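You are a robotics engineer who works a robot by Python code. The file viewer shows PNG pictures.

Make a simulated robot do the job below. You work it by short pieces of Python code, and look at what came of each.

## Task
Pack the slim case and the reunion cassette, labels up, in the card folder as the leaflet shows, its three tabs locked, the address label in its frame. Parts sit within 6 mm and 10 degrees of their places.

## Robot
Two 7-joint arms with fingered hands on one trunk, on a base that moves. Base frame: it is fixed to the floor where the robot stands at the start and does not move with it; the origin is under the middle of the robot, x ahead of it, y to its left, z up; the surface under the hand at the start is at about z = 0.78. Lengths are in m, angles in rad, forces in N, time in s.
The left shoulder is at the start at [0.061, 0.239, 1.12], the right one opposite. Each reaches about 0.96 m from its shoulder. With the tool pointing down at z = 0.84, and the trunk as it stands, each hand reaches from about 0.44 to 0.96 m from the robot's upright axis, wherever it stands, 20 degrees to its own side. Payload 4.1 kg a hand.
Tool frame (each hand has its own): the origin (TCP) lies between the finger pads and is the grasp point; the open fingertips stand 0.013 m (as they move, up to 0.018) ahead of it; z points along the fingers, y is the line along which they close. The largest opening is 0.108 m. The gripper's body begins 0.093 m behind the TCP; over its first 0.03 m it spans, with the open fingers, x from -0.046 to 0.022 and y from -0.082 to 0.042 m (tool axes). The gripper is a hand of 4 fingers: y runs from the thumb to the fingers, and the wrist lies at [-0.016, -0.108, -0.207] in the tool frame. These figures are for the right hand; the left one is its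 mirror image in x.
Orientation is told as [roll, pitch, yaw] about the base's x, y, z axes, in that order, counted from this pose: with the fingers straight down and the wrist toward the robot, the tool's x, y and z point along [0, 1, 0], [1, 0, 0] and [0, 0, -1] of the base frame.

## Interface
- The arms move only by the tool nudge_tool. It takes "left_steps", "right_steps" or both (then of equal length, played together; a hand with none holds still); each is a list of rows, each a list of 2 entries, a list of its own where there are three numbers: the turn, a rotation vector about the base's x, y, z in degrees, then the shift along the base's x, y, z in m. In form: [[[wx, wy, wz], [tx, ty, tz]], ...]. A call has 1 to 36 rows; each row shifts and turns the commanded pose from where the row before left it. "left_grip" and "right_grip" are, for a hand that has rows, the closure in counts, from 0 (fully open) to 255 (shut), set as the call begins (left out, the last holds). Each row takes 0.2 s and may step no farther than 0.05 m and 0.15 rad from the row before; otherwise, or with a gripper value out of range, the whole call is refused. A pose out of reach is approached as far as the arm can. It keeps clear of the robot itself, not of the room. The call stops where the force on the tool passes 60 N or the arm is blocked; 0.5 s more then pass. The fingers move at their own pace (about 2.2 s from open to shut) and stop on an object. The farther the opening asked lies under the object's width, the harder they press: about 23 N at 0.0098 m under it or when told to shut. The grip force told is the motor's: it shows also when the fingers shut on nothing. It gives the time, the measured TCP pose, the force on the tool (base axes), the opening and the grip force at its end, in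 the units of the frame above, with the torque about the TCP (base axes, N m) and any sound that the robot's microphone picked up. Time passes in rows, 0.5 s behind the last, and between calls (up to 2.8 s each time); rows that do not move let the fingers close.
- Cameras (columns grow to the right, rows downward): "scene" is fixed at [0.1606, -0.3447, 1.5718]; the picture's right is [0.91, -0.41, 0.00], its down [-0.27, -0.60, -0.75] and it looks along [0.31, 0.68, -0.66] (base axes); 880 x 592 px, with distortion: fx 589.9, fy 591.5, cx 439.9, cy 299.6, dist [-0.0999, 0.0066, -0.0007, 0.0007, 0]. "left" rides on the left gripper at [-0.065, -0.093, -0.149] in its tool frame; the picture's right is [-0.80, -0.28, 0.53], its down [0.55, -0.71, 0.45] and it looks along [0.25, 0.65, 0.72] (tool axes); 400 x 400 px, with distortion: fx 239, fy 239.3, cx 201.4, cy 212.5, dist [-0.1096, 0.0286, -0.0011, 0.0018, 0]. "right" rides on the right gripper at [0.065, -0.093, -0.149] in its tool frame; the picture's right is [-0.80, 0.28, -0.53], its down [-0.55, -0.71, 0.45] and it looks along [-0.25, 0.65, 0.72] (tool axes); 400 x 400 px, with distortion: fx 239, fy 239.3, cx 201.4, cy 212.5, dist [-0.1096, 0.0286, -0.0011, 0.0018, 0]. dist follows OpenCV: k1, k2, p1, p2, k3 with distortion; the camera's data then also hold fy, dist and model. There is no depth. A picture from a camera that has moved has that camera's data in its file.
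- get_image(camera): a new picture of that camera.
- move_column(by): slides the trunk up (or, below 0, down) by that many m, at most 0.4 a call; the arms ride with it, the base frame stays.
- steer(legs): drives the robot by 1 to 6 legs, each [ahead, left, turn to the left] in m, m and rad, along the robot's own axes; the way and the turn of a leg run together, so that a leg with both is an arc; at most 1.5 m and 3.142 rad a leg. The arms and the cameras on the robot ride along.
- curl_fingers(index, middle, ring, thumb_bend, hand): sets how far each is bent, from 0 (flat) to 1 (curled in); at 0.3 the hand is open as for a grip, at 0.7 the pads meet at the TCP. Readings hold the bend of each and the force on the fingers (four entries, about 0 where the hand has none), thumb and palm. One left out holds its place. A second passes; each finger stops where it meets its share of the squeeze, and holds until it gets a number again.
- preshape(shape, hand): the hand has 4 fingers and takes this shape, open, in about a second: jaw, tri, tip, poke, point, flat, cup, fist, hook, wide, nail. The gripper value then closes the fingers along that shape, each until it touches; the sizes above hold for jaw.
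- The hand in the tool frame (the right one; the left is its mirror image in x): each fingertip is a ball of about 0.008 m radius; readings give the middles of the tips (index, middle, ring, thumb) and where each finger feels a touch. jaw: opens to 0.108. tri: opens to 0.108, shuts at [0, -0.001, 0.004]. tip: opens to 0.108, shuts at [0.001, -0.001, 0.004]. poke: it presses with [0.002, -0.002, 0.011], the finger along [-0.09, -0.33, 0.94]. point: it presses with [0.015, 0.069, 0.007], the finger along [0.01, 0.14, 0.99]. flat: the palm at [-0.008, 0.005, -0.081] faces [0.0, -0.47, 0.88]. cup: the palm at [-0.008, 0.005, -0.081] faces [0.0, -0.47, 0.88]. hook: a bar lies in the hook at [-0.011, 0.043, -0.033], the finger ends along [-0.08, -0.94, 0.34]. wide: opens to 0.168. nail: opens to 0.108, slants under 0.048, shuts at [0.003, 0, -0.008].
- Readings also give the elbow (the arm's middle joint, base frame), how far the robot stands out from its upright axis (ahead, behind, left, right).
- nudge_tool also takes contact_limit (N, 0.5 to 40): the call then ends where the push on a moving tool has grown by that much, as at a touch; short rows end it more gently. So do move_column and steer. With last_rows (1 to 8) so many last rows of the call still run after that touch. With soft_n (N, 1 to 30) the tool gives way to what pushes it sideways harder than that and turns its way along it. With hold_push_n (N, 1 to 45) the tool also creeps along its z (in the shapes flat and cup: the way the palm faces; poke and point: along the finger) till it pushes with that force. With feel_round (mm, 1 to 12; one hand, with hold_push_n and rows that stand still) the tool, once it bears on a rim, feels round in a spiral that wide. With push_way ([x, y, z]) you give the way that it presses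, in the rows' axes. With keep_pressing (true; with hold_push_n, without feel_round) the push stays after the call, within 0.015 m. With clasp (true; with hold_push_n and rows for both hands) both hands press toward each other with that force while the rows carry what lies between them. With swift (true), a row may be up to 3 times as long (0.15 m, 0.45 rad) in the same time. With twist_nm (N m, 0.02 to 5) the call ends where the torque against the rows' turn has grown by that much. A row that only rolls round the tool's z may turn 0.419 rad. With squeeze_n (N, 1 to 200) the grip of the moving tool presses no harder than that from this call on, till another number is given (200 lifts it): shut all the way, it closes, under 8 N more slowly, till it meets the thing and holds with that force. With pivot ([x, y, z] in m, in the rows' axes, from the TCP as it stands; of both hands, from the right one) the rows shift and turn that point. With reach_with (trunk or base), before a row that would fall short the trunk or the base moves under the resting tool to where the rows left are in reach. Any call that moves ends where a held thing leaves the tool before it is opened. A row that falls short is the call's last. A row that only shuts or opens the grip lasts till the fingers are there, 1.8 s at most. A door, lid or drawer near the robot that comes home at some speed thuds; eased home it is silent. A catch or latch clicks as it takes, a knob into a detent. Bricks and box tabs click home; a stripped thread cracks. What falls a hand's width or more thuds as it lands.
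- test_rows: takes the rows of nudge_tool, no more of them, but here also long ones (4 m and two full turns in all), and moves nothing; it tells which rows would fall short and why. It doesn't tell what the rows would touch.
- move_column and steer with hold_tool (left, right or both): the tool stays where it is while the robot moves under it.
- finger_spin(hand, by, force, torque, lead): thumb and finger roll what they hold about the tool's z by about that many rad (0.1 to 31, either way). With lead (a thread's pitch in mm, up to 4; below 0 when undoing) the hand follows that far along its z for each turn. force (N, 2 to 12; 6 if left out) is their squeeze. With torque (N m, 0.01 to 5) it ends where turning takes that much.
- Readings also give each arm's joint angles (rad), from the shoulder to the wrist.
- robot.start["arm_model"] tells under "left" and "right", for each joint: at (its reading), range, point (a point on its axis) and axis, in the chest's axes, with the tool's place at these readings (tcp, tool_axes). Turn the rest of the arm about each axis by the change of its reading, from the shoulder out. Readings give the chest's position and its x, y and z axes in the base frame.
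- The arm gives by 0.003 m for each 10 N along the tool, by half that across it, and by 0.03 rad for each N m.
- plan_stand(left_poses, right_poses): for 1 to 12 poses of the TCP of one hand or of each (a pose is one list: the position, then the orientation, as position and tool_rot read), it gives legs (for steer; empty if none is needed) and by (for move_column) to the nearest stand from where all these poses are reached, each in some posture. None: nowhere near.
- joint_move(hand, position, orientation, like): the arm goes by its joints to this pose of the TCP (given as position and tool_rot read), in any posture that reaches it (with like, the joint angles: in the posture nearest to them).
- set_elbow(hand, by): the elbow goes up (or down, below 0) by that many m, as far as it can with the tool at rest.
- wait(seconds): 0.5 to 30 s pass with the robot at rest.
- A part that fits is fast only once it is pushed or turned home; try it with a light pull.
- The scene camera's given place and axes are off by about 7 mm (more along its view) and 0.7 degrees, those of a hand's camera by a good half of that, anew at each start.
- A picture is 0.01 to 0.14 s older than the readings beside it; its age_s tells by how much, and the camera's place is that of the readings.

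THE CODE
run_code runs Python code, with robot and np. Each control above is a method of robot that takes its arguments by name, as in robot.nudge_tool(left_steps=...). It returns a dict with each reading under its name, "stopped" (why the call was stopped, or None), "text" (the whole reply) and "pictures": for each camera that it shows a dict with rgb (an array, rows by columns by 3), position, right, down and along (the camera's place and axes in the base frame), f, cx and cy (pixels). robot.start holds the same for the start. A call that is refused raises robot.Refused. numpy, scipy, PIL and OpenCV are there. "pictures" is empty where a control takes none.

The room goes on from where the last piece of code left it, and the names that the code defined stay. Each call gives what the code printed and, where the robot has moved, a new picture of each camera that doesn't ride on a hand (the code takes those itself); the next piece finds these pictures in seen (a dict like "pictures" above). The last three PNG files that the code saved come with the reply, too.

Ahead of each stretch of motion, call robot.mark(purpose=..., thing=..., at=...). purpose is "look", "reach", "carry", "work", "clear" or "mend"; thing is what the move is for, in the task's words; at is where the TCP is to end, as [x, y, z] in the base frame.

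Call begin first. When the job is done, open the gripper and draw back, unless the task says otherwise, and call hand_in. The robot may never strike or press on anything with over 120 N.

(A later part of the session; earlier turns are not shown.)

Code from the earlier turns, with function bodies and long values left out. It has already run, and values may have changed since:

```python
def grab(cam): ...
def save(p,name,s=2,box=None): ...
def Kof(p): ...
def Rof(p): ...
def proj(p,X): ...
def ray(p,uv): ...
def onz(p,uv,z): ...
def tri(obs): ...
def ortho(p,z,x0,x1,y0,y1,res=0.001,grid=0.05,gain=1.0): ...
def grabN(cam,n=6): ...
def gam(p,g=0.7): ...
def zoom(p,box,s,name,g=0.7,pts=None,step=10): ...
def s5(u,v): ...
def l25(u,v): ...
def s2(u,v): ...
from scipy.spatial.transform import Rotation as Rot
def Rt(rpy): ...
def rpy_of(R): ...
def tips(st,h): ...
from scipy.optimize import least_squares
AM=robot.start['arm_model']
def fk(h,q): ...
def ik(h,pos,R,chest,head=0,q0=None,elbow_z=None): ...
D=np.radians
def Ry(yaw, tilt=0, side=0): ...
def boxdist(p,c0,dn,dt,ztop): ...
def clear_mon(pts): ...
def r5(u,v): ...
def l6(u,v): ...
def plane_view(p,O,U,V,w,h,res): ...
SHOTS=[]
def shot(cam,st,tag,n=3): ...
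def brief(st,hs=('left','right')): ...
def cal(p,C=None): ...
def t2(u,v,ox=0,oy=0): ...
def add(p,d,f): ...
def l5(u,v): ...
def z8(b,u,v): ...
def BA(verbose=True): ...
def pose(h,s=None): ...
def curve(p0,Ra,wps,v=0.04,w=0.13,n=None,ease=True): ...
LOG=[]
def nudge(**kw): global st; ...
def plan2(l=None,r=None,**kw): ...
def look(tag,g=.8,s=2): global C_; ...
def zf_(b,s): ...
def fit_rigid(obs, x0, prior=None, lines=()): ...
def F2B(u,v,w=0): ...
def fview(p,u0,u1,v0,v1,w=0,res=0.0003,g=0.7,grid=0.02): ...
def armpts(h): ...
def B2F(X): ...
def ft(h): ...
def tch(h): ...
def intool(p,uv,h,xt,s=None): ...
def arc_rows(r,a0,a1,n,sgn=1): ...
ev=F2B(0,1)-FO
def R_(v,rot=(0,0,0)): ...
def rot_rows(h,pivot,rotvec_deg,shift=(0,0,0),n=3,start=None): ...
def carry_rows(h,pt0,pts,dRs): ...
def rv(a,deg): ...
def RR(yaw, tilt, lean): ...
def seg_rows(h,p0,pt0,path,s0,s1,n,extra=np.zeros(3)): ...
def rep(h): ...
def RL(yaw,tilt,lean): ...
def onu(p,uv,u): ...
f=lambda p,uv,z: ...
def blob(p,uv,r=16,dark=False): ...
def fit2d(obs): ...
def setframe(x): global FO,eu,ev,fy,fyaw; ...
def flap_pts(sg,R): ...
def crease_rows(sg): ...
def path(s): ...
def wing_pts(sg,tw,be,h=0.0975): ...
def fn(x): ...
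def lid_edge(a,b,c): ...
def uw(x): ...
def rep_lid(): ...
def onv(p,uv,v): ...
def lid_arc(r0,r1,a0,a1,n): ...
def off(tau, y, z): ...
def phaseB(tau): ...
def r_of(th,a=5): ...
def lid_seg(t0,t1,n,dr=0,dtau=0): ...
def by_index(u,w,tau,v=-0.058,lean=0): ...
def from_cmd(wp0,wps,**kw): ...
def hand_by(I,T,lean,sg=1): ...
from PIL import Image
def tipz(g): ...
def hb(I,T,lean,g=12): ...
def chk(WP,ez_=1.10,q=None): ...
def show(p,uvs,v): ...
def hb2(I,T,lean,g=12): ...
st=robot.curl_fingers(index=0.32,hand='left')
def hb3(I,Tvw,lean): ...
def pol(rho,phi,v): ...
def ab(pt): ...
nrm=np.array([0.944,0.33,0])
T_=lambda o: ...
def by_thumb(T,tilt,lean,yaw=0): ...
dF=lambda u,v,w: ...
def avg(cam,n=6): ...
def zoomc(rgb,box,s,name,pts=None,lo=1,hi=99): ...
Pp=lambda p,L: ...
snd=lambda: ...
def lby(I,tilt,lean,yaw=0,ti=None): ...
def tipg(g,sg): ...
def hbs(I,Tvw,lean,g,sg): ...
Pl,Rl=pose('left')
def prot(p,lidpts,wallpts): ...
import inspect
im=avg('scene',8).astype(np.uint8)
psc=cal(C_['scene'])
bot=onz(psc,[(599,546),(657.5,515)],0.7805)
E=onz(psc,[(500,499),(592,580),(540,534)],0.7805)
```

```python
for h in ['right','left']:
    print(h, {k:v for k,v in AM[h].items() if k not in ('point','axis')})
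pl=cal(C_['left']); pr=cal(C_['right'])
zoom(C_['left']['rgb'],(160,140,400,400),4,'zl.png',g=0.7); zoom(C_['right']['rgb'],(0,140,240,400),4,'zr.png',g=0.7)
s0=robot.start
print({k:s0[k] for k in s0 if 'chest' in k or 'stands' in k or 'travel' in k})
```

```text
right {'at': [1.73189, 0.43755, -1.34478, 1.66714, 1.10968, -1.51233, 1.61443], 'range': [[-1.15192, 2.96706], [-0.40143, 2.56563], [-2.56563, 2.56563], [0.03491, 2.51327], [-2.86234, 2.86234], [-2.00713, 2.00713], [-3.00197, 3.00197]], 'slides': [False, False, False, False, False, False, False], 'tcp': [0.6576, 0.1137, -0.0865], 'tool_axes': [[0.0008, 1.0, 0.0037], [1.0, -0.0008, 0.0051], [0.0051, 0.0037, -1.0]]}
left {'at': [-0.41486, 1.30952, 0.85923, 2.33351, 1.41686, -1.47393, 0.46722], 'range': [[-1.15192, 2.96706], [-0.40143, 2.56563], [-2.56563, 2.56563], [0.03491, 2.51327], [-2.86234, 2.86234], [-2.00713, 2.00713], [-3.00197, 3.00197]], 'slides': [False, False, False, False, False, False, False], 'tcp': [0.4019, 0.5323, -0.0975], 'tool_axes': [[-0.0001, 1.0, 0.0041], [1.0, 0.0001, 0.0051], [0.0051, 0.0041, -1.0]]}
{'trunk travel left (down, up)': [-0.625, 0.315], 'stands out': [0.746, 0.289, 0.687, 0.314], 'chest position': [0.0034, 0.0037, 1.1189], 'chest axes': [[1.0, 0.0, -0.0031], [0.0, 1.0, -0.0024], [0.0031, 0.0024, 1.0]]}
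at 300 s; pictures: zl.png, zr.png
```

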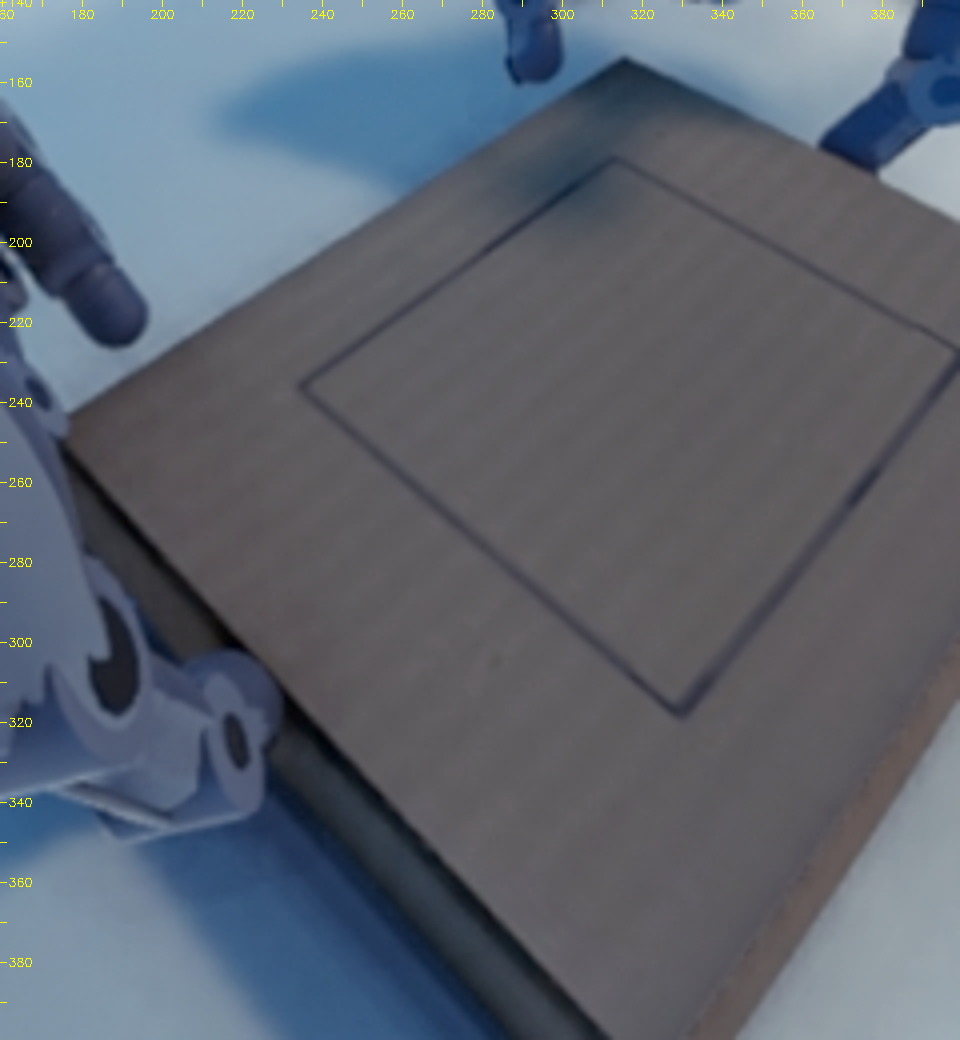

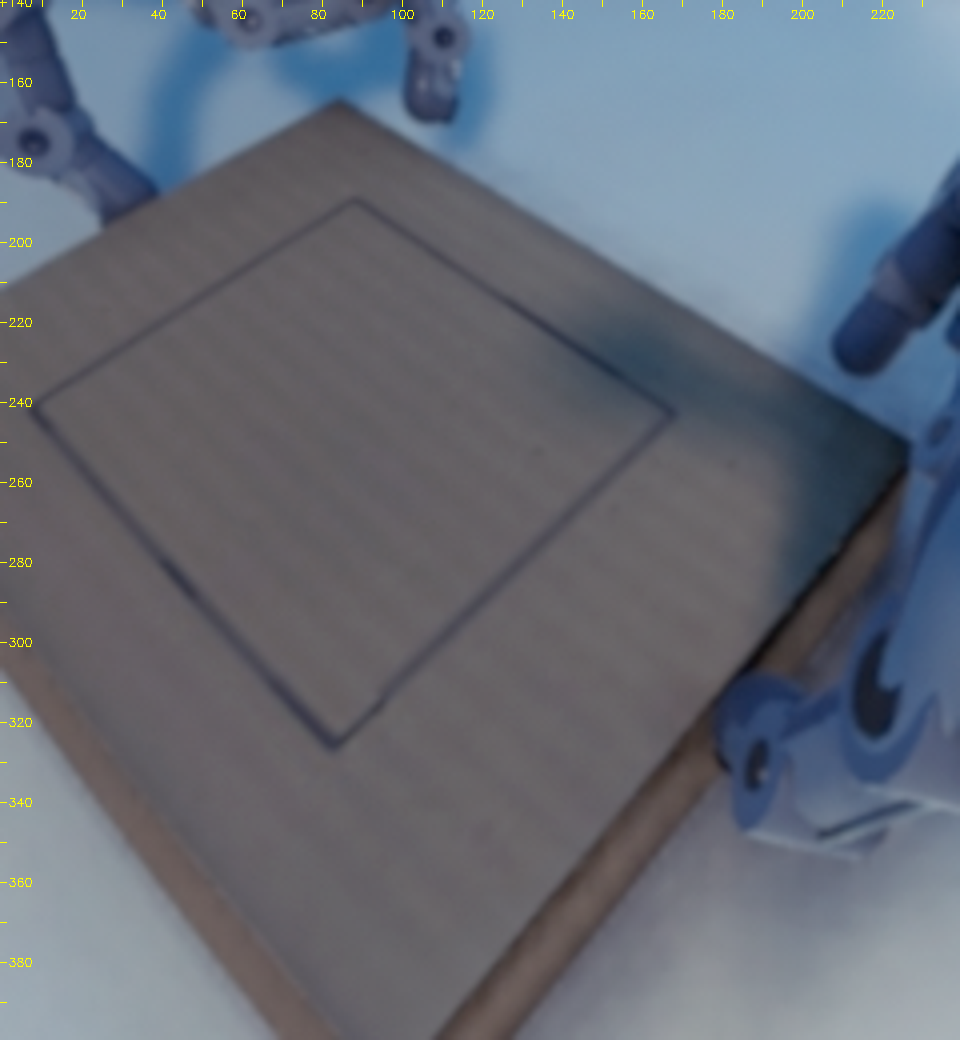

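```python
obsF={'FL':((234.8,235.8),(88.3,189.3)),'FR':((313,179),(168,242.5)),'NR':((400.5,228),(83,325.6)),'NL':((330,318),(8,241.3))}
for k,(a,b) in obsF.items(): print(k,T_([(pl,a),(pr,b)]), f(pl,[a],0.783+0.0365), f(pr,[b],0.783+0.0365))
# palm-up / thumb-under candidate poses
def Rpin(yaw,pitch,up):  # z points along yaw, pitched down by pitch; up=True: thumb under
    z=np.array([np.cos(D(yaw))*np.cos(D(pitch)),np.sin(D(yaw))*np.cos(D(pitch)),-np.sin(D(pitch))])
    y=np.array([np.cos(D(yaw))*np.sin(D(pitch)),np.sin(D(yaw))*np.sin(D(pitch)),np.cos(D(pitch))])*(1 if up else -1)
    return np.c_[np.cross(y,z),y,z]
ch0=np.array(st['chest position']); qr=np.array(st['right_joint angles']); ql=np.array(st['left_joint angles'])
rng=np.random.default_rng(0)
def sols(h,P,R,ch,head=0.124,N=14):
    rg=np.array(AM[h]['range']); out=[]
    for i in range(N):
        q0=(qr if h=='right' else ql) if i==0 else rg[:,0]+rng.random(7)*(rg[:,1]-rg[:,0])
        q,e,er,pts=ik(h,P,R,ch,head,q0)
        if e<0.002 and er<0.02 and not any(np.linalg.norm(q-o[0])<0.4 for o in out): out.append((q,pts))
    return out
for up in [True,False]:
  for dz in [0,-0.2]:
    ch=ch0+[0,0,dz]
    print('thumb under' if up else 'palm up',dz)
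    for nm,P,R in [('pick',[0.492,-0.035,0.855],Rpin(2,0,up)),('place',F2B(-0.02,0,0.065),Rpin(10,28,up))]:
        for q,pts in sols('right',P,R,ch): print('  ',nm,q.round(2),'elbow',pts[3].round(2),'wrist',pts[5].round(2))
```

```text
FL (array([42.3, 54.5, 36.6]), np.float64(0.4)) [[42.9 54.4 36.5]] [[41.9 54.4 36.5]]
FR (array([ 44.8, -54.2,  36.5]), np.float64(0.2)) [[ 45.  -54.3  36.5]] [[ 44.5 -54.3  36.5]]
NR (array([-40.7, -56.8,  36.7]), np.float64(0.3)) [[-40.5 -57.1  36.5]] [[-40.9 -56.7  36.5]]
NL (array([-42.8,  52.6,  36. ]), np.float64(0.2)) [[-42.9  52.9  36.5]] [[-42.7  52.   36.5]]
thumb under 0
   pick [ 0.11  0.85 -0.88  1.18 -1.9  -1.48  2.87] elbow [ 0.09 -0.19  0.98] wrist [ 0.29 -0.06  0.75]
   pick [-0.17  0.37 -0.21  1.48  0.54  0.98 -0.24] elbow [-0.02 -0.06  0.89] wrist [ 0.29 -0.06  0.75]
   pick [-0.01 -0.13  0.83  1.53  2.39 -1.05 -2.27] elbow [0.01 0.1  0.87] wrist [ 0.29 -0.06  0.75]
   place [ 0.26 -0.12 -1.27  1.17 -1.59 -1.3   1.84] elbow [0.09 0.17 0.89] wrist [0.13 0.5  0.85]
   place [-0.16 -0.29 -0.97  1.58  1.22  0.81 -1.65] elbow [-0.05  0.21  0.89] wrist [0.13 0.5  0.85]
thumb under -0.2
   pick [-0.09  1.07 -0.47  1.81 -1.77 -1.11  2.59] elbow [ 0.04 -0.25  0.85] wrist [ 0.29 -0.06  0.75]
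   pick [-0.18  0.14  0.15  2.03  0.08  0.34  0.11] elbow [-0.04  0.01  0.67] wrist [ 0.29 -0.06  0.75]
   pick [-0.11 -0.04  0.58  2.19  2.04 -0.45 -1.73] elbow [-0.02  0.07  0.66] wrist [ 0.29 -0.06  0.75]
   pick [ 1.05 -0.35  2.14  1.82 -1.72  1.71  1.24] elbow [0.26 0.26 0.83] wrist [ 0.29 -0.06  0.75]
   place [ 0.32 -0.2  -1.19  1.66 -1.4  -1.29  1.23] elbow [0.1 0.2 0.7] wrist [0.13 0.5  0.85]
   place [ 0.24 -0.2  -1.09  2.06  1.86  1.22 -2.32] elbow [0.08 0.19 0.69] wrist [0.13 0.5  0.85]
palm up 0
   pick [-0.12 -0.05  0.22  2.12  0.14 -1.09  2.95] elbow [-0.02  0.08  0.86] wrist [ 0.28 -0.03  0.96]
   pick [-0.19  0.73 -0.01  2.01 -2.77  0.85  0.45] elbow [-0.01 -0.18  0.96] wrist [ 0.28 -0.03  0.96]
   pick [ 0.23  1.27 -1.15  2.02 -0.4  -0.86 -1.29] elbow [ 0.11 -0.27  1.12] wrist [ 0.28 -0.03  0.96]
   pick [ 1.48 -0.06  2.52  2.06 -0.15 -1.48  1.02] elbow [0.36 0.22 1.18] wrist [ 0.28 -0.03  0.96]
   place [ 1.31 -0.02 -1.74  1.72  0.78 -1.48 -1.03] elbow [0.34 0.24 1.13] wrist [0.22 0.54 1.04]
   place [ 1.45 -0.06 -1.63  1.4  -2.17  1.33  1.84] elbow [0.34 0.27 1.18] wrist [0.22 0.54 1.04]
   place [ 0.34 -0.35 -0.72  1.63  2.79  1.77  0.71] elbow [0.1  0.25 0.92] wrist [0.22 0.54 1.04]
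palm up -0.2
   pick [ 0.28 -0.03  0.38  2.46  0.08 -1.81  2.95] elbow [0.13 0.1  0.69] wrist [ 0.28 -0.03  0.96]
   pick [ 0.37  1.65 -0.97  2.46  0.06 -0.97 -1.44] elbow [ 0.11 -0.29  1.06] wrist [ 0.28 -0.03  0.96]
   pick [ 0.01  1.26  0.03  2.3  -2.45  1.15  0.85] elbow [ 0.07 -0.28  0.93] wrist [ 0.28 -0.03  0.96]
   pick [-0.97  2.35  0.14  2.31 -0.28 -0.81 -0.62] elbow [ 0.18 -0.2   1.23] wrist [ 0.28 -0.03  0.96]
   pick [ 2.03  0.23  2.52  2.31 -0.63 -1.38  0.83] elbow [0.36 0.18 1.22] wrist [ 0.28 -0.03  0.96]
   pick [-1.1   2.26  0.74  2.28 -2.76  0.82  1.92] elbow [ 0.17 -0.22  1.21] wrist [ 0.28 -0.03  0.96]
   place [ 1.82  0.14 -1.55  1.97  1.25 -1.45 -0.94] elbow [0.36 0.24 1.14] wrist [0.22 0.54 1.04]
   place [ 2.    0.11 -1.63  1.56 -1.65  1.23  1.85] elbow [0.33 0.27 1.19] wrist [0.22 0.54 1.04]
at 300 s; pictures: none, as the robot has not moved
```

```python
robot.mark(purpose='clear',thing='card folder',at=(pose('right')[0]+dF(0,-26,36)).tolist())
seq=[(0,5,0),(0,7,0),(0,7,0),(0,8,1),(0,8,9),(0,7,16),(0,3,10)]
nudge(left_steps=[R_(dF(*s)) for s in seq],right_steps=[R_(dF(s[0],-s[1],s[2])) for s in seq])
rep('left');rep('right');print(snd())
look('released')
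zoom(C_['scene']['rgb'],(280,220,440,360),6,'z.png',g=0.6)
```

```text
301.5 None [-32.8  -2.7  -8.7] F [-0.3  0.   0.5] ff [0.0, 0.0, 0.0, 0.0, 0.0, 0.0] 
   tips [82.2, 108.2, 73.9] [6.0, 137.0, 69.8] touch []
301.5 None [33.1 -2.6 28.4] F [ 0.1  0.8 -0.5] ff [0.0, 0.0, 0.0, 0.0, 0.1, 0.0] 
   tips [82.9, -107.1, 71.3] [8.2, -136.5, 66.8] touch []
[]
at 302 s; pictures: scene, hands.png, z.png
```

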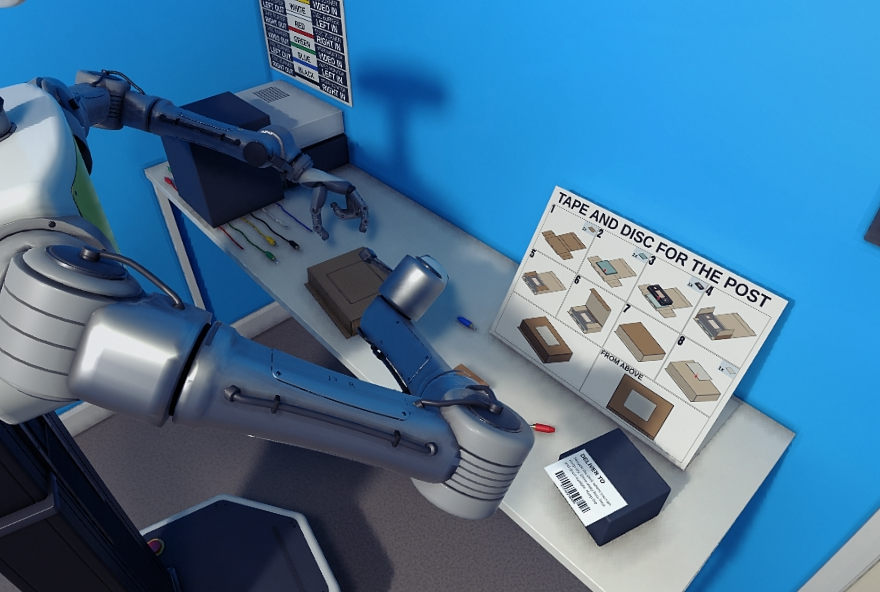

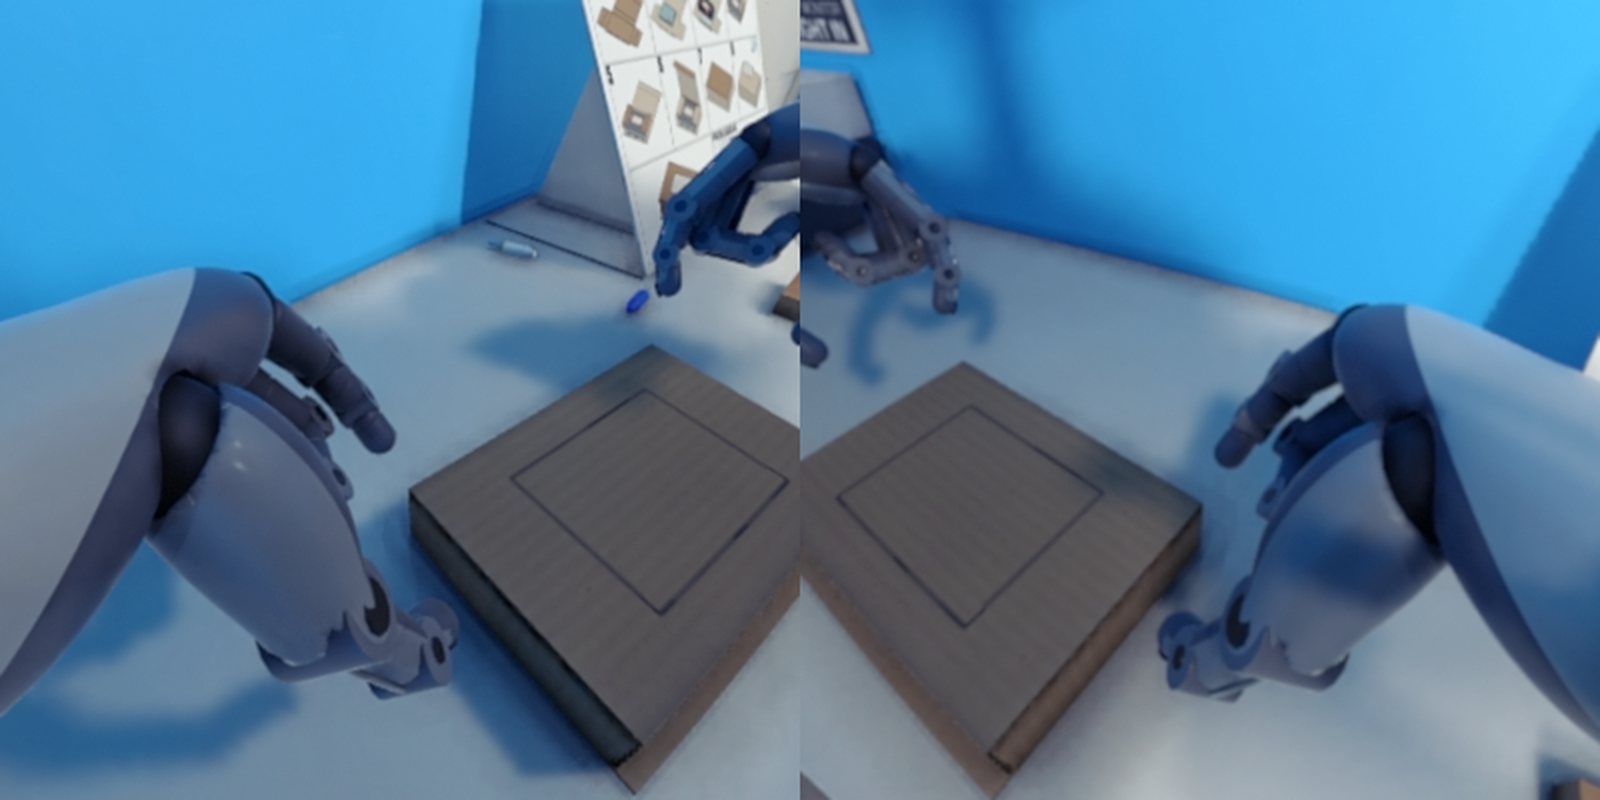

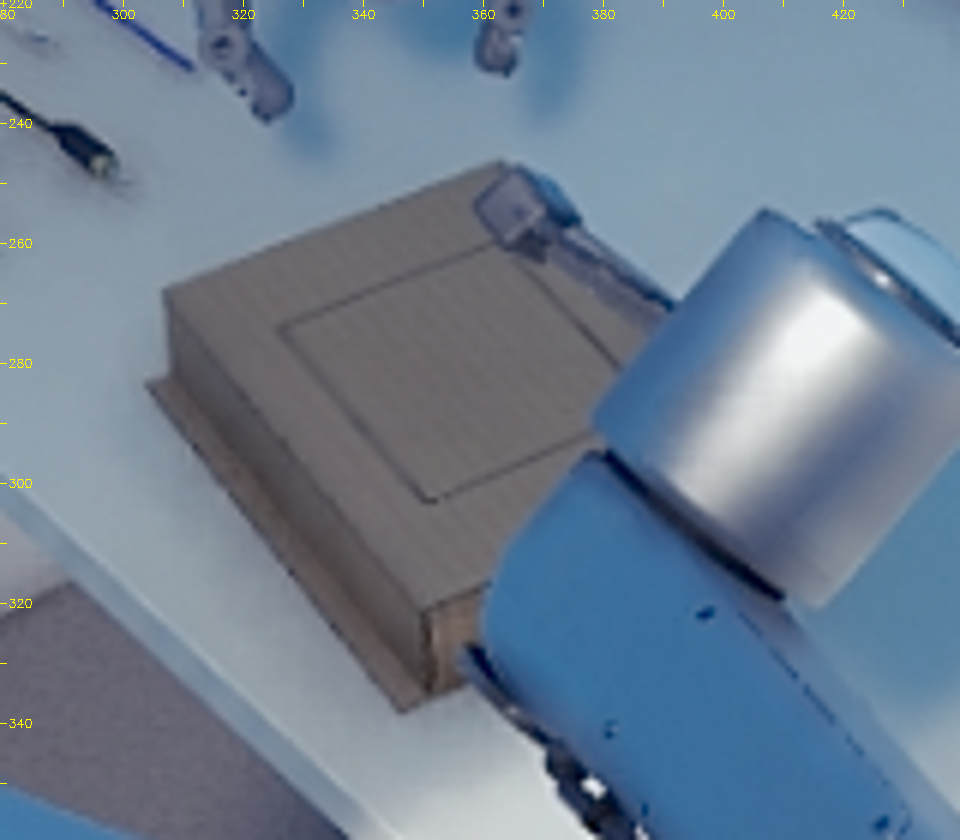

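```python
pl=cal(C_['left']); pr=cal(C_['right'])
il=avg('left',8).astype(np.uint8); ir=avg('right',8).astype(np.uint8)
a=zoom(il,(285,340,345,400),12,None,g=0.55); b=zoom(ir,(70,340,130,400),12,None,g=0.55)
c=zoom(il,(190,230,250,290),12,None,g=0.55); d=zoom(ir,(160,235,220,295),12,None,g=0.55)
Image.fromarray(np.vstack([np.hstack([a,b]),np.hstack([c,d])])).save('z.png')
```

```text
at 302 s; pictures: z.png
```

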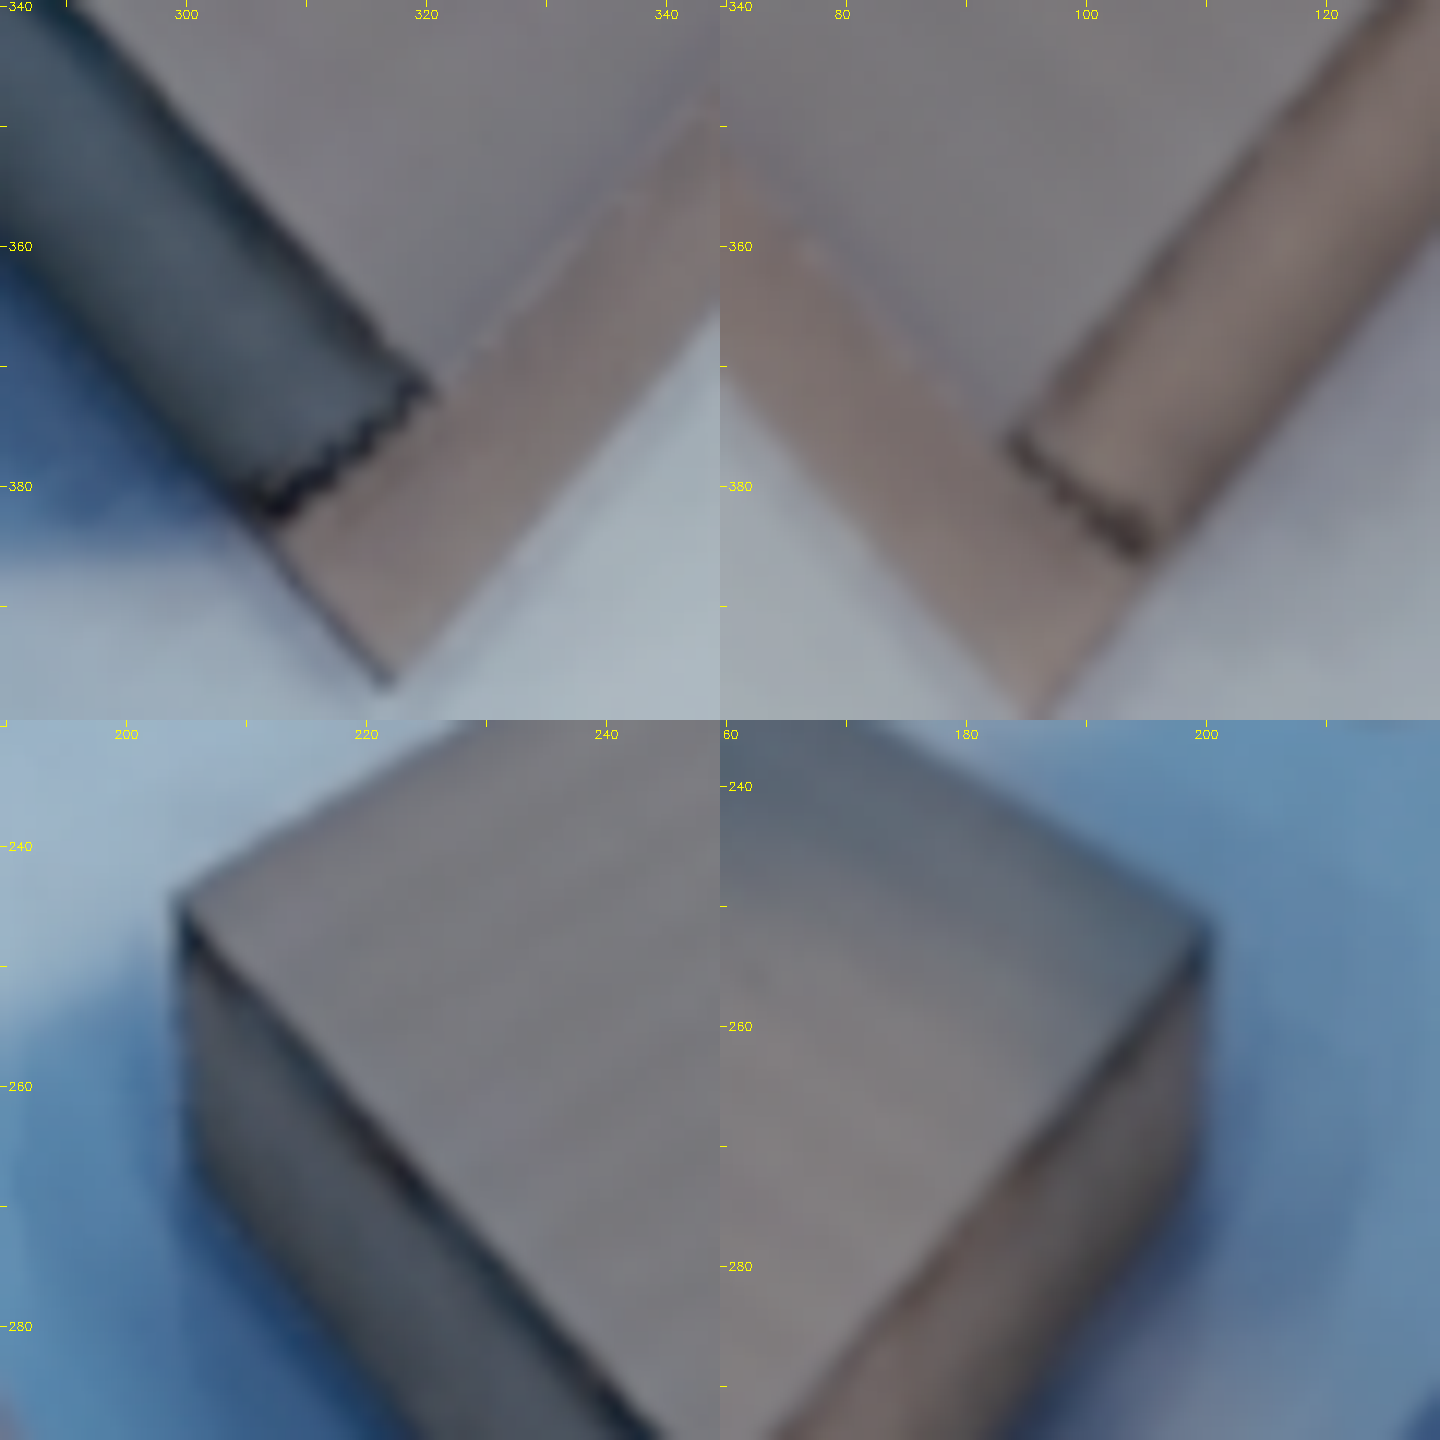

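```python
def longrows(p0,R0_,wps):
    rows=[];p=np.array(p0);R=R0_
    for P,Rn in wps:
        Rn=R if Rn is None else Rn
        rows.append([np.degrees(Rot.from_matrix(Rn@R.T).as_rotvec()).tolist(),(np.array(P)-p).tolist()]); p=np.array(P);R=Rn
    return rows
p0,Rr0=pose('right'); qr=np.array(st['right_joint angles']); ch0=np.array(st['chest position']); print(p0,qr,ch0)
Rc=np.array(st['chest axes']).T
for dl in [0,15]:
    Rp=Rpin(2+dl,0,False)
    rvv=Rot.from_matrix(Rp@Rr0.T).as_rotvec(); print('rot',np.degrees(np.linalg.norm(rvv)),rvv/np.linalg.norm(rvv))
    Rmid=Rot.from_rotvec(rvv*0.5).as_matrix()@Rr0
    Rpl=rv(ev,26).as_matrix()@Rpin(11+dl,0,False)
    wps=[([0.43,0.22,0.93],Rmid),([0.44,-0.037,0.87],Rp),([0.492,-0.035,0.855],None),([0.45,0.0,0.92],None),(F2B(-0.02,0,0.11),Rpl),(F2B(-0.02,0,0.062),None),(F2B(-0.07,0,0.07),None)]
    r=robot.test_rows(right_steps=longrows(p0,Rr0,wps)); print(r['text'] if 'text' in r else r)
    q=qr
    for P,R in wps:
        Rl=Rl if R is None else R
        q,e,er,pts=ik('right',P,Rl,ch0,0.124,q); print('   ',q.round(2),round(e,4),pts[3].round(2),pts[5].round(2))
```

```text
[0.4379 0.444  0.8533] [ 0.904  0.661 -1.459  1.887  0.293 -0.625  1.695] [-0.0994  0.3055  1.2485]
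rot 175.33564159706796 [ 0.61554091  0.38074762 -0.69002945]
right hand would fall short: row 5, 6, 7 (row 5: the arm would meet the robot's body; short by 0.526 m and 0.454 rad; another posture of the arm reaches the last pose; with reach_with the robot looks for a place from which the rows are in reach)
right fingertips at the last pose, as now bent (base frame): [[0.286, 0.54, 0.818], [0.258, 0.544, 0.881], [0.249, 0.56, 0.888], [0.32, 0.55, 0.891]]
    [-0.17  0.52 -0.5   2.25  0.04 -0.63  2.31] 0.0 [-0.02 -0.11  0.91] [0.26 0.07 0.98]
    [-0.25 -0.06  0.2   2.27  0.16 -1.12  2.95] 0.0 [-0.07  0.08  0.87] [ 0.23 -0.03  0.98]
    [-0.12 -0.05  0.22  2.12  0.14 -1.09  2.95] 0.0 [-0.02  0.08  0.86] [ 0.28 -0.03  0.96]
    [-0.15 -0.15  0.16  2.37  0.04 -1.29  2.95] 0.0 [-0.03  0.12  0.87] [0.24 0.01 1.03]
    [-0.25 -0.35 -0.8   1.98 -0.29 -1.26  2.95] 0.064 [-0.08  0.22  0.9 ] [0.21 0.36 1.01]
    [-0.27 -0.35 -0.75  1.89 -0.24 -1.16  2.95] 0.0597 [-0.08  0.22  0.9 ] [0.21 0.36 0.97]
    [-0.48 -0.35 -0.88  1.99 -0.35 -1.11  2.95] 0.0603 [-0.15  0.22  0.92] [0.15 0.36 0.98]
rot 165.02184965659242 [ 0.56493203  0.46139105 -0.68408341]
right hand would fall short: row 5, 6, 7 (row 5: the arm would meet the robot's body; short by 0.386 m and 0.332 rad; another posture of the arm reaches the last pose; with reach_with the robot looks for a place from which the rows are in reach)
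right fingertips at the last pose, as now bent (base frame): [[0.286, 0.54, 0.818], [0.26, 0.53, 0.881], [0.248, 0.543, 0.89], [0.319, 0.55, 0.892]]
    [-0.08  0.7  -0.54  2.28  0.24 -0.67  2.3 ] 0.0 [ 0.02 -0.16  0.94] [0.28 0.05 1.  ]
    [-0.33  0.29  0.13  2.26  0.51 -1.04  2.95] 0.0 [-0.09 -0.05  0.89] [ 0.24 -0.08  0.98]
    [-0.21  0.3   0.12  2.12  0.5  -1.02  2.95] 0.0 [-0.04 -0.05  0.89] [ 0.29 -0.08  0.96]
    [-0.22  0.16  0.15  2.38  0.42 -1.27  2.95] 0.0 [-0.05  0.    0.87] [ 0.25 -0.04  1.03]
    [-0.17 -0.35 -0.76  1.97 -0.16 -1.34  2.95] 0.0474 [-0.05  0.22  0.9 ] [0.23 0.37 1.01]
    [-0.19 -0.35 -0.73  1.88 -0.13 -1.24  2.95] 0.0429 [-0.06  0.22  0.9 ] [0.23 0.37 0.97]
    [-0.39 -0.35 -0.85  1.98 -0.24 -1.22  2.95] 0.0432 [-0.12  0.22  0.91] [0.17 0.36 0.98]
at 302 s; pictures: scene
```

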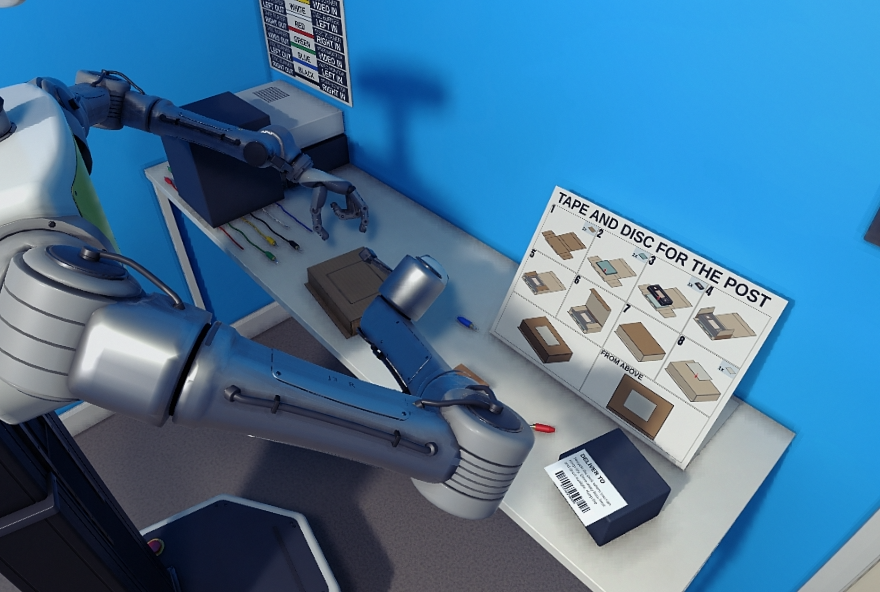

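```python
for dl in [0,15,25]:
    Rp=Rpin(2+dl,0,False)
    qp,e,er,pts=ik('right',[0.44,-0.04,0.87],Rp,ch0,0.124,[0.23,1.27,-1.15,2.02,-0.4,-0.86,-1.29],elbow_z=1.12)
    mids=[]
    for s in (0.25,0.5,0.75):
        p_,R_m,pp=fk('right',qr+(qp-qr)*s); mids.append((Rc@p_+ch0,Rc@R_m))
    print(dl,qp.round(2),[m[0].round(3).tolist() for m in mids])
    Rpl=rv(ev,26).as_matrix()@Rpin(11+dl,0,False)
    wps=mids+[([0.44,-0.04,0.87],Rp),([0.492,-0.035,0.855],None),([0.48,0.0,0.92],None),([0.43,0.27,0.93],rv(ev,13).as_matrix()@Rpin(6+dl,0,False)),(F2B(-0.02,0,0.11),Rpl),(F2B(-0.02,0,0.062),None),(F2B(-0.07,0,0.07),None)]
    r=robot.test_rows(right_steps=longrows(p0,Rr0,wps)); print(r['text'])
    q=qr
    for P,R in wps:
        Rl=Rl if R is None else R
        q,e,er,pts=ik('right',P,Rl,ch0,0.124,q,elbow_z=1.12); print('   ',q.round(2),round(e,4),pts[3].round(2),pts[5].round(2))
```

```text
0 [ 0.02  1.3  -1.    2.15 -0.47 -0.9  -1.34] [[0.465, 0.304, 0.807], [0.479, 0.157, 0.793], [0.469, 0.033, 0.82]]
every row is in reach
right fingertips at the last pose, as now bent (base frame): [[0.286, 0.54, 0.818], [0.258, 0.544, 0.881], [0.249, 0.56, 0.888], [0.32, 0.55, 0.891]]
    [ 0.94  0.88 -1.69  1.91 -0.12 -0.61  1.39] 0.0 [ 0.31 -0.12  1.12] [0.37 0.19 0.99]
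    [ 0.77  1.06 -1.64  1.99 -0.27 -0.73  0.61] 0.0 [ 0.25 -0.19  1.12] [0.34 0.1  0.97]
    [ 0.47  1.23 -1.42  2.08 -0.37 -0.84 -0.32] 0.0 [ 0.17 -0.25  1.12] [0.29 0.03 0.97]
    [ 0.02  1.3  -1.    2.15 -0.47 -0.9  -1.34] 0.0 [ 0.06 -0.28  1.12] [ 0.23 -0.03  0.98]
    [ 0.24  1.28 -1.17  2.03 -0.41 -0.86 -1.27] 0.0 [ 0.11 -0.27  1.12] [ 0.28 -0.03  0.96]
    [ 0.21  1.28 -1.04  2.26 -0.25 -1.04 -1.47] 0.0 [ 0.11 -0.27  1.12] [0.27 0.01 1.03]
    [ 1.05  0.71 -1.71  2.37  0.25 -1.7  -1.15] 0.0 [ 0.35 -0.05  1.12] [0.25 0.27 1.08]
    [ 1.27  0.01 -1.63  1.81  0.73 -1.62 -1.08] 0.0 [0.34 0.23 1.12] [0.21 0.54 1.08]
    [ 1.28 -0.02 -1.76  1.73  0.72 -1.49 -1.02] 0.0 [0.34 0.23 1.12] [0.21 0.54 1.03]
    [ 1.29 -0.05 -1.78  1.84  0.72 -1.58 -0.91] 0.0 [0.33 0.24 1.12] [0.16 0.53 1.04]
15 [-0.21  1.29 -0.7   2.07 -0.46 -0.49 -1.57] [[0.471, 0.309, 0.815], [0.49, 0.157, 0.8], [0.479, 0.028, 0.826]]
every row is in reach
right fingertips at the last pose, as now bent (base frame): [[0.286, 0.54, 0.818], [0.26, 0.53, 0.881], [0.248, 0.543, 0.89], [0.319, 0.55, 0.892]]
    [ 0.93  0.89 -1.67  1.86 -0.26 -0.49  1.51] 0.0 [ 0.31 -0.13  1.12] [0.38 0.17 0.98]
    [ 0.71  1.1  -1.56  1.91 -0.49 -0.52  0.75] 0.0 [ 0.24 -0.2   1.12] [0.34 0.07 0.96]
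    [ 0.31  1.27 -1.22  1.98 -0.55 -0.53 -0.29] 0.0 [ 0.13 -0.26  1.12] [ 0.29 -0.02  0.96]
    [-0.21  1.29 -0.7   2.07 -0.46 -0.49 -1.57] 0.0 [ 0.01 -0.29  1.12] [ 0.24 -0.08  0.98]
    [ 0.05  1.3  -0.91  1.94 -0.47 -0.47 -1.44] 0.0 [ 0.07 -0.28  1.12] [ 0.29 -0.08  0.96]
    [-0.02  1.29 -0.75  2.2  -0.17 -0.67 -1.77] 0.0 [ 0.06 -0.28  1.12] [ 0.28 -0.04  1.03]
    [ 0.95  0.87 -1.66  2.41  0.12 -1.41 -1.41] 0.0 [ 0.32 -0.12  1.12] [0.26 0.22 1.08]
    [ 1.25  0.14 -1.66  1.94  0.6  -1.42 -1.22] 0.0 [0.36 0.18 1.12] [0.23 0.49 1.08]
    [ 1.26  0.11 -1.79  1.85  0.56 -1.29 -1.14] 0.0 [0.36 0.18 1.12] [0.23 0.49 1.03]
    [ 1.27  0.08 -1.83  1.96  0.54 -1.39 -1.03] 0.0 [0.35 0.2  1.12] [0.18 0.48 1.04]
25 [-0.28  1.28 -0.58  2.02 -0.34 -0.25 -1.78] [[0.474, 0.312, 0.818], [0.497, 0.158, 0.802], [0.486, 0.027, 0.828]]
every row is in reach
right fingertips at the last pose, as now bent (base frame): [[0.286, 0.541, 0.818], [0.263, 0.522, 0.88], [0.249, 0.532, 0.89], [0.318, 0.55, 0.892]]
    [ 0.92  0.9  -1.66  1.83 -0.35 -0.42  1.57] 0.0 [ 0.31 -0.13  1.12] [0.39 0.17 0.98]
    [ 0.68  1.11 -1.51  1.84 -0.66 -0.38  0.88] 0.0 [ 0.23 -0.21  1.12] [0.35 0.06 0.96]
    [ 0.25  1.27 -1.11  1.89 -0.73 -0.31 -0.19] 0.0 [ 0.12 -0.27  1.12] [ 0.3  -0.04  0.96]
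    [-0.28  1.28 -0.58  2.02 -0.34 -0.25 -1.78] 0.0 [-0.   -0.29  1.12] [ 0.25 -0.12  0.98]
    [-0.02  1.3  -0.8   1.85 -0.51 -0.2  -1.52] 0.0 [ 0.06 -0.28  1.12] [ 0.3  -0.11  0.96]
    [-0.12  1.29 -0.61  2.17  0.04 -0.46 -2.08] 0.0 [ 0.04 -0.29  1.12] [ 0.29 -0.08  1.03]
    [ 0.87  0.97 -1.58  2.41  0.11 -1.19 -1.6 ] 0.0 [ 0.29 -0.15  1.12] [0.27 0.18 1.08]
    [ 1.22  0.23 -1.68  1.99  0.53 -1.26 -1.33] 0.0 [0.37 0.14 1.12] [0.24 0.45 1.07]
    [ 1.24  0.2  -1.82  1.9   0.47 -1.13 -1.24] 0.0 [0.37 0.15 1.12] [0.24 0.45 1.03]
    [ 1.25  0.17 -1.86  2.01  0.42 -1.24 -1.13] 0.0 [0.36 0.16 1.12] [0.19 0.45 1.03]
at 302 s; pictures: scene
```

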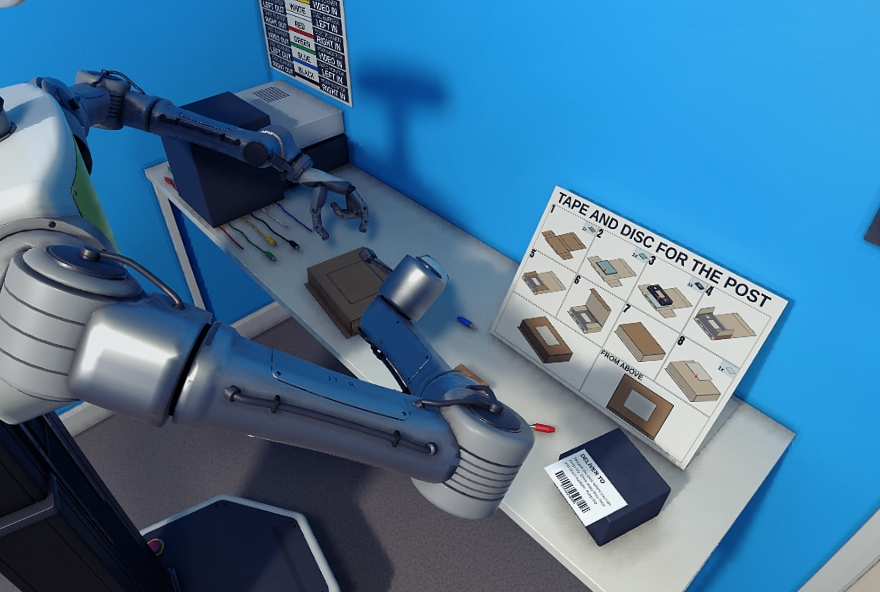

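```python
Rp=Rpin(2,0,False)
qp,e,er,pts=ik('right',[0.425,-0.037,0.86],Rp,ch0,0.124,[0.23,1.27,-1.15,2.02,-0.4,-0.86,-1.29],elbow_z=1.12)
Rm=[Rc@fk('right',qr+(qp-qr)*s)[1] for s in (0.25,0.5,0.75)]
wpsA=[([0.44,0.325,0.895],Rm[0]),([0.44,0.175,0.895],Rm[1]),([0.432,0.045,0.88],Rm[2]),([0.425,-0.037,0.86],Rp)]
rowsA=curve(p0,Rr0,wpsA,v=0.04,w=0.135)
print(len(rowsA)); print(robot.test_rows(right_steps=rowsA)['text'])
HP=np.array([[x,y,z] for x in(-0.051,0.025) for y,z in((-0.03,0.012),(0.03,0.012),(0.05,-0.04),(0.044,-0.1),(-0.06,-0.06),(-0.082,-0.12))]+[[0.065,-0.093,-0.149]])
def play(p,R,rows):
    out=[]
    for w_,t_ in rows:
        p=p+np.array(t_); R=Rot.from_rotvec(np.radians(w_)).as_matrix()@R; out.append((p,R))
    return out
for p,R in play(p0,Rr0,rowsA)[::2]:
    W=p+HP@R.T; print(p.round(3),'minz',W[:,2].min().round(3),'maxx',W[:,0].max().round(3),'cam',W[-1].round(3),'wrist',(p+R@[-0.016,-0.108,-0.207]).round(3))
```

```text
29
every row is in reach
right fingertips at the last pose, as now bent (base frame): [[0.425, -0.037, 0.821], [0.373, -0.03, 0.865], [0.364, -0.012, 0.869], [0.424, -0.033, 0.902]]
[0.438 0.434 0.859] minz 0.821 maxx 0.52 cam [0.357 0.366 1.013] wrist [0.394 0.273 1.022]
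[0.439 0.398 0.877] minz 0.846 maxx 0.513 cam [0.338 0.34  1.024] wrist [0.381 0.253 1.051]
[0.44  0.36  0.891] minz 0.868 maxx 0.509 cam [0.32  0.308 1.025] wrist [0.365 0.23  1.07 ]
[0.44  0.319 0.895] minz 0.874 maxx 0.501 cam [0.304 0.271 1.014] wrist [0.347 0.205 1.077]
[0.44  0.275 0.895] minz 0.872 maxx 0.5 cam [0.294 0.231 1.003] wrist [0.334 0.181 1.081]
[0.44  0.228 0.895] minz 0.871 maxx 0.498 cam [0.285 0.185 0.991] wrist [0.318 0.153 1.08 ]
[0.44  0.184 0.895] minz 0.867 maxx 0.494 cam [0.278 0.139 0.977] wrist [0.301 0.126 1.074]
[0.439 0.144 0.894] minz 0.861 maxx 0.488 cam [0.275 0.095 0.969] wrist [0.289 0.103 1.068]
[0.437 0.105 0.89 ] minz 0.852 maxx 0.48 cam [0.272 0.051 0.961] wrist [0.276 0.079 1.057]
[0.434 0.069 0.884] minz 0.844 maxx 0.471 cam [0.27  0.01  0.952] wrist [0.261 0.057 1.041]
[0.432 0.04  0.879] minz 0.838 maxx 0.463 cam [ 0.269 -0.025  0.946] wrist [0.247 0.036 1.023]
[0.43  0.014 0.874] minz 0.826 maxx 0.456 cam [ 0.272 -0.054  0.948] wrist [0.239 0.018 1.01 ]
[ 0.428 -0.009  0.869] minz 0.817 maxx 0.449 cam [ 0.274 -0.079  0.95 ] wrist [ 0.231 -0.001  0.995]
[ 0.426 -0.028  0.863] minz 0.812 maxx 0.441 cam [ 0.277 -0.099  0.952] wrist [ 0.222 -0.018  0.978]
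[ 0.425 -0.037  0.86 ] minz 0.81 maxx 0.438 cam [ 0.278 -0.107  0.953] wrist [ 0.218 -0.028  0.968]
at 302 s; pictures: scene
```

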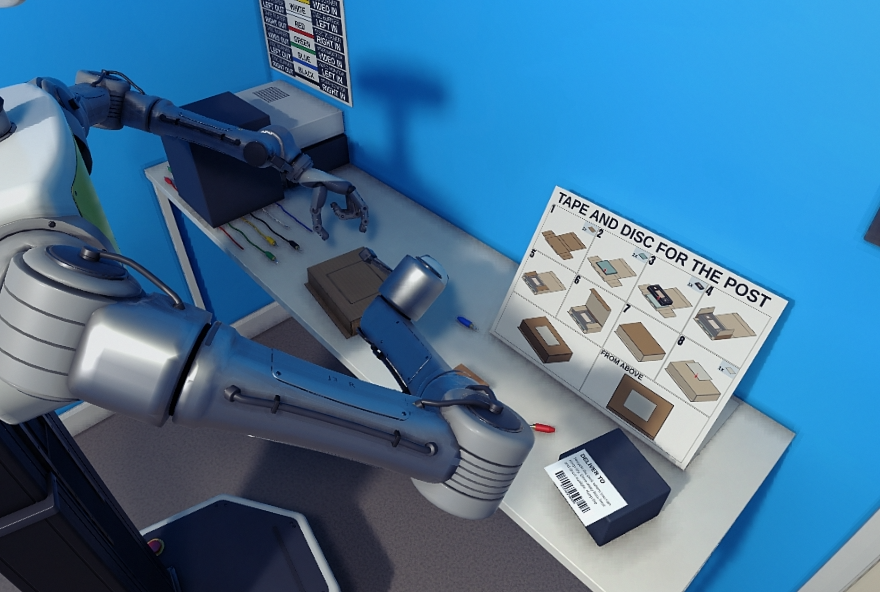

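```python
robot.mark(purpose='reach',thing='address label',at=[0.49,-0.035,0.856])
st=robot.preshape(shape='tri',hand='right')
print(st['right_fingertips'],st['right_grip_width'])
nudge(right_steps=rowsA,right_grip=195,squeeze_n=8)
print(st['stopped'],st['right_position'],st['right_tool_rot'],st['right_grip_width'],st['right_fingertips'],st['right_bend'],st['right_joint angles'],st['right_elbow'],snd())
print(tips(st,'right').round(4))
look('prelabel')
```

```text
[[0.009, 0.0589, 0.0036], [-0.0084, 0.0572, 0.0037], [-0.0266, -0.0079, -0.0591], [-0.007, -0.0597, 0.0025]] 0.1059
None [0.4243, -0.0379, 0.8604] [-0.83, 1.567, 2.343] 0.0265 [[0.0085, 0.0198, 0.0039], [-0.0093, 0.0191, 0.0032], [-0.0268, -0.0077, -0.0605], [-0.0014, -0.0214, 0.0032]] [0.61, 0.61, 0.95, 0.6] [0.876, 1.388, -2.136, 2.142, -0.649, -1.114, -0.724] [0.1977, -0.2555, 1.2178] []
[[ 0.4284 -0.0462  0.8406]
 [ 0.4272 -0.0285  0.8413]
 [ 0.363  -0.013   0.8683]
 [ 0.4275 -0.0365  0.8818]]
at 309 s; pictures: scene, hands.png
```

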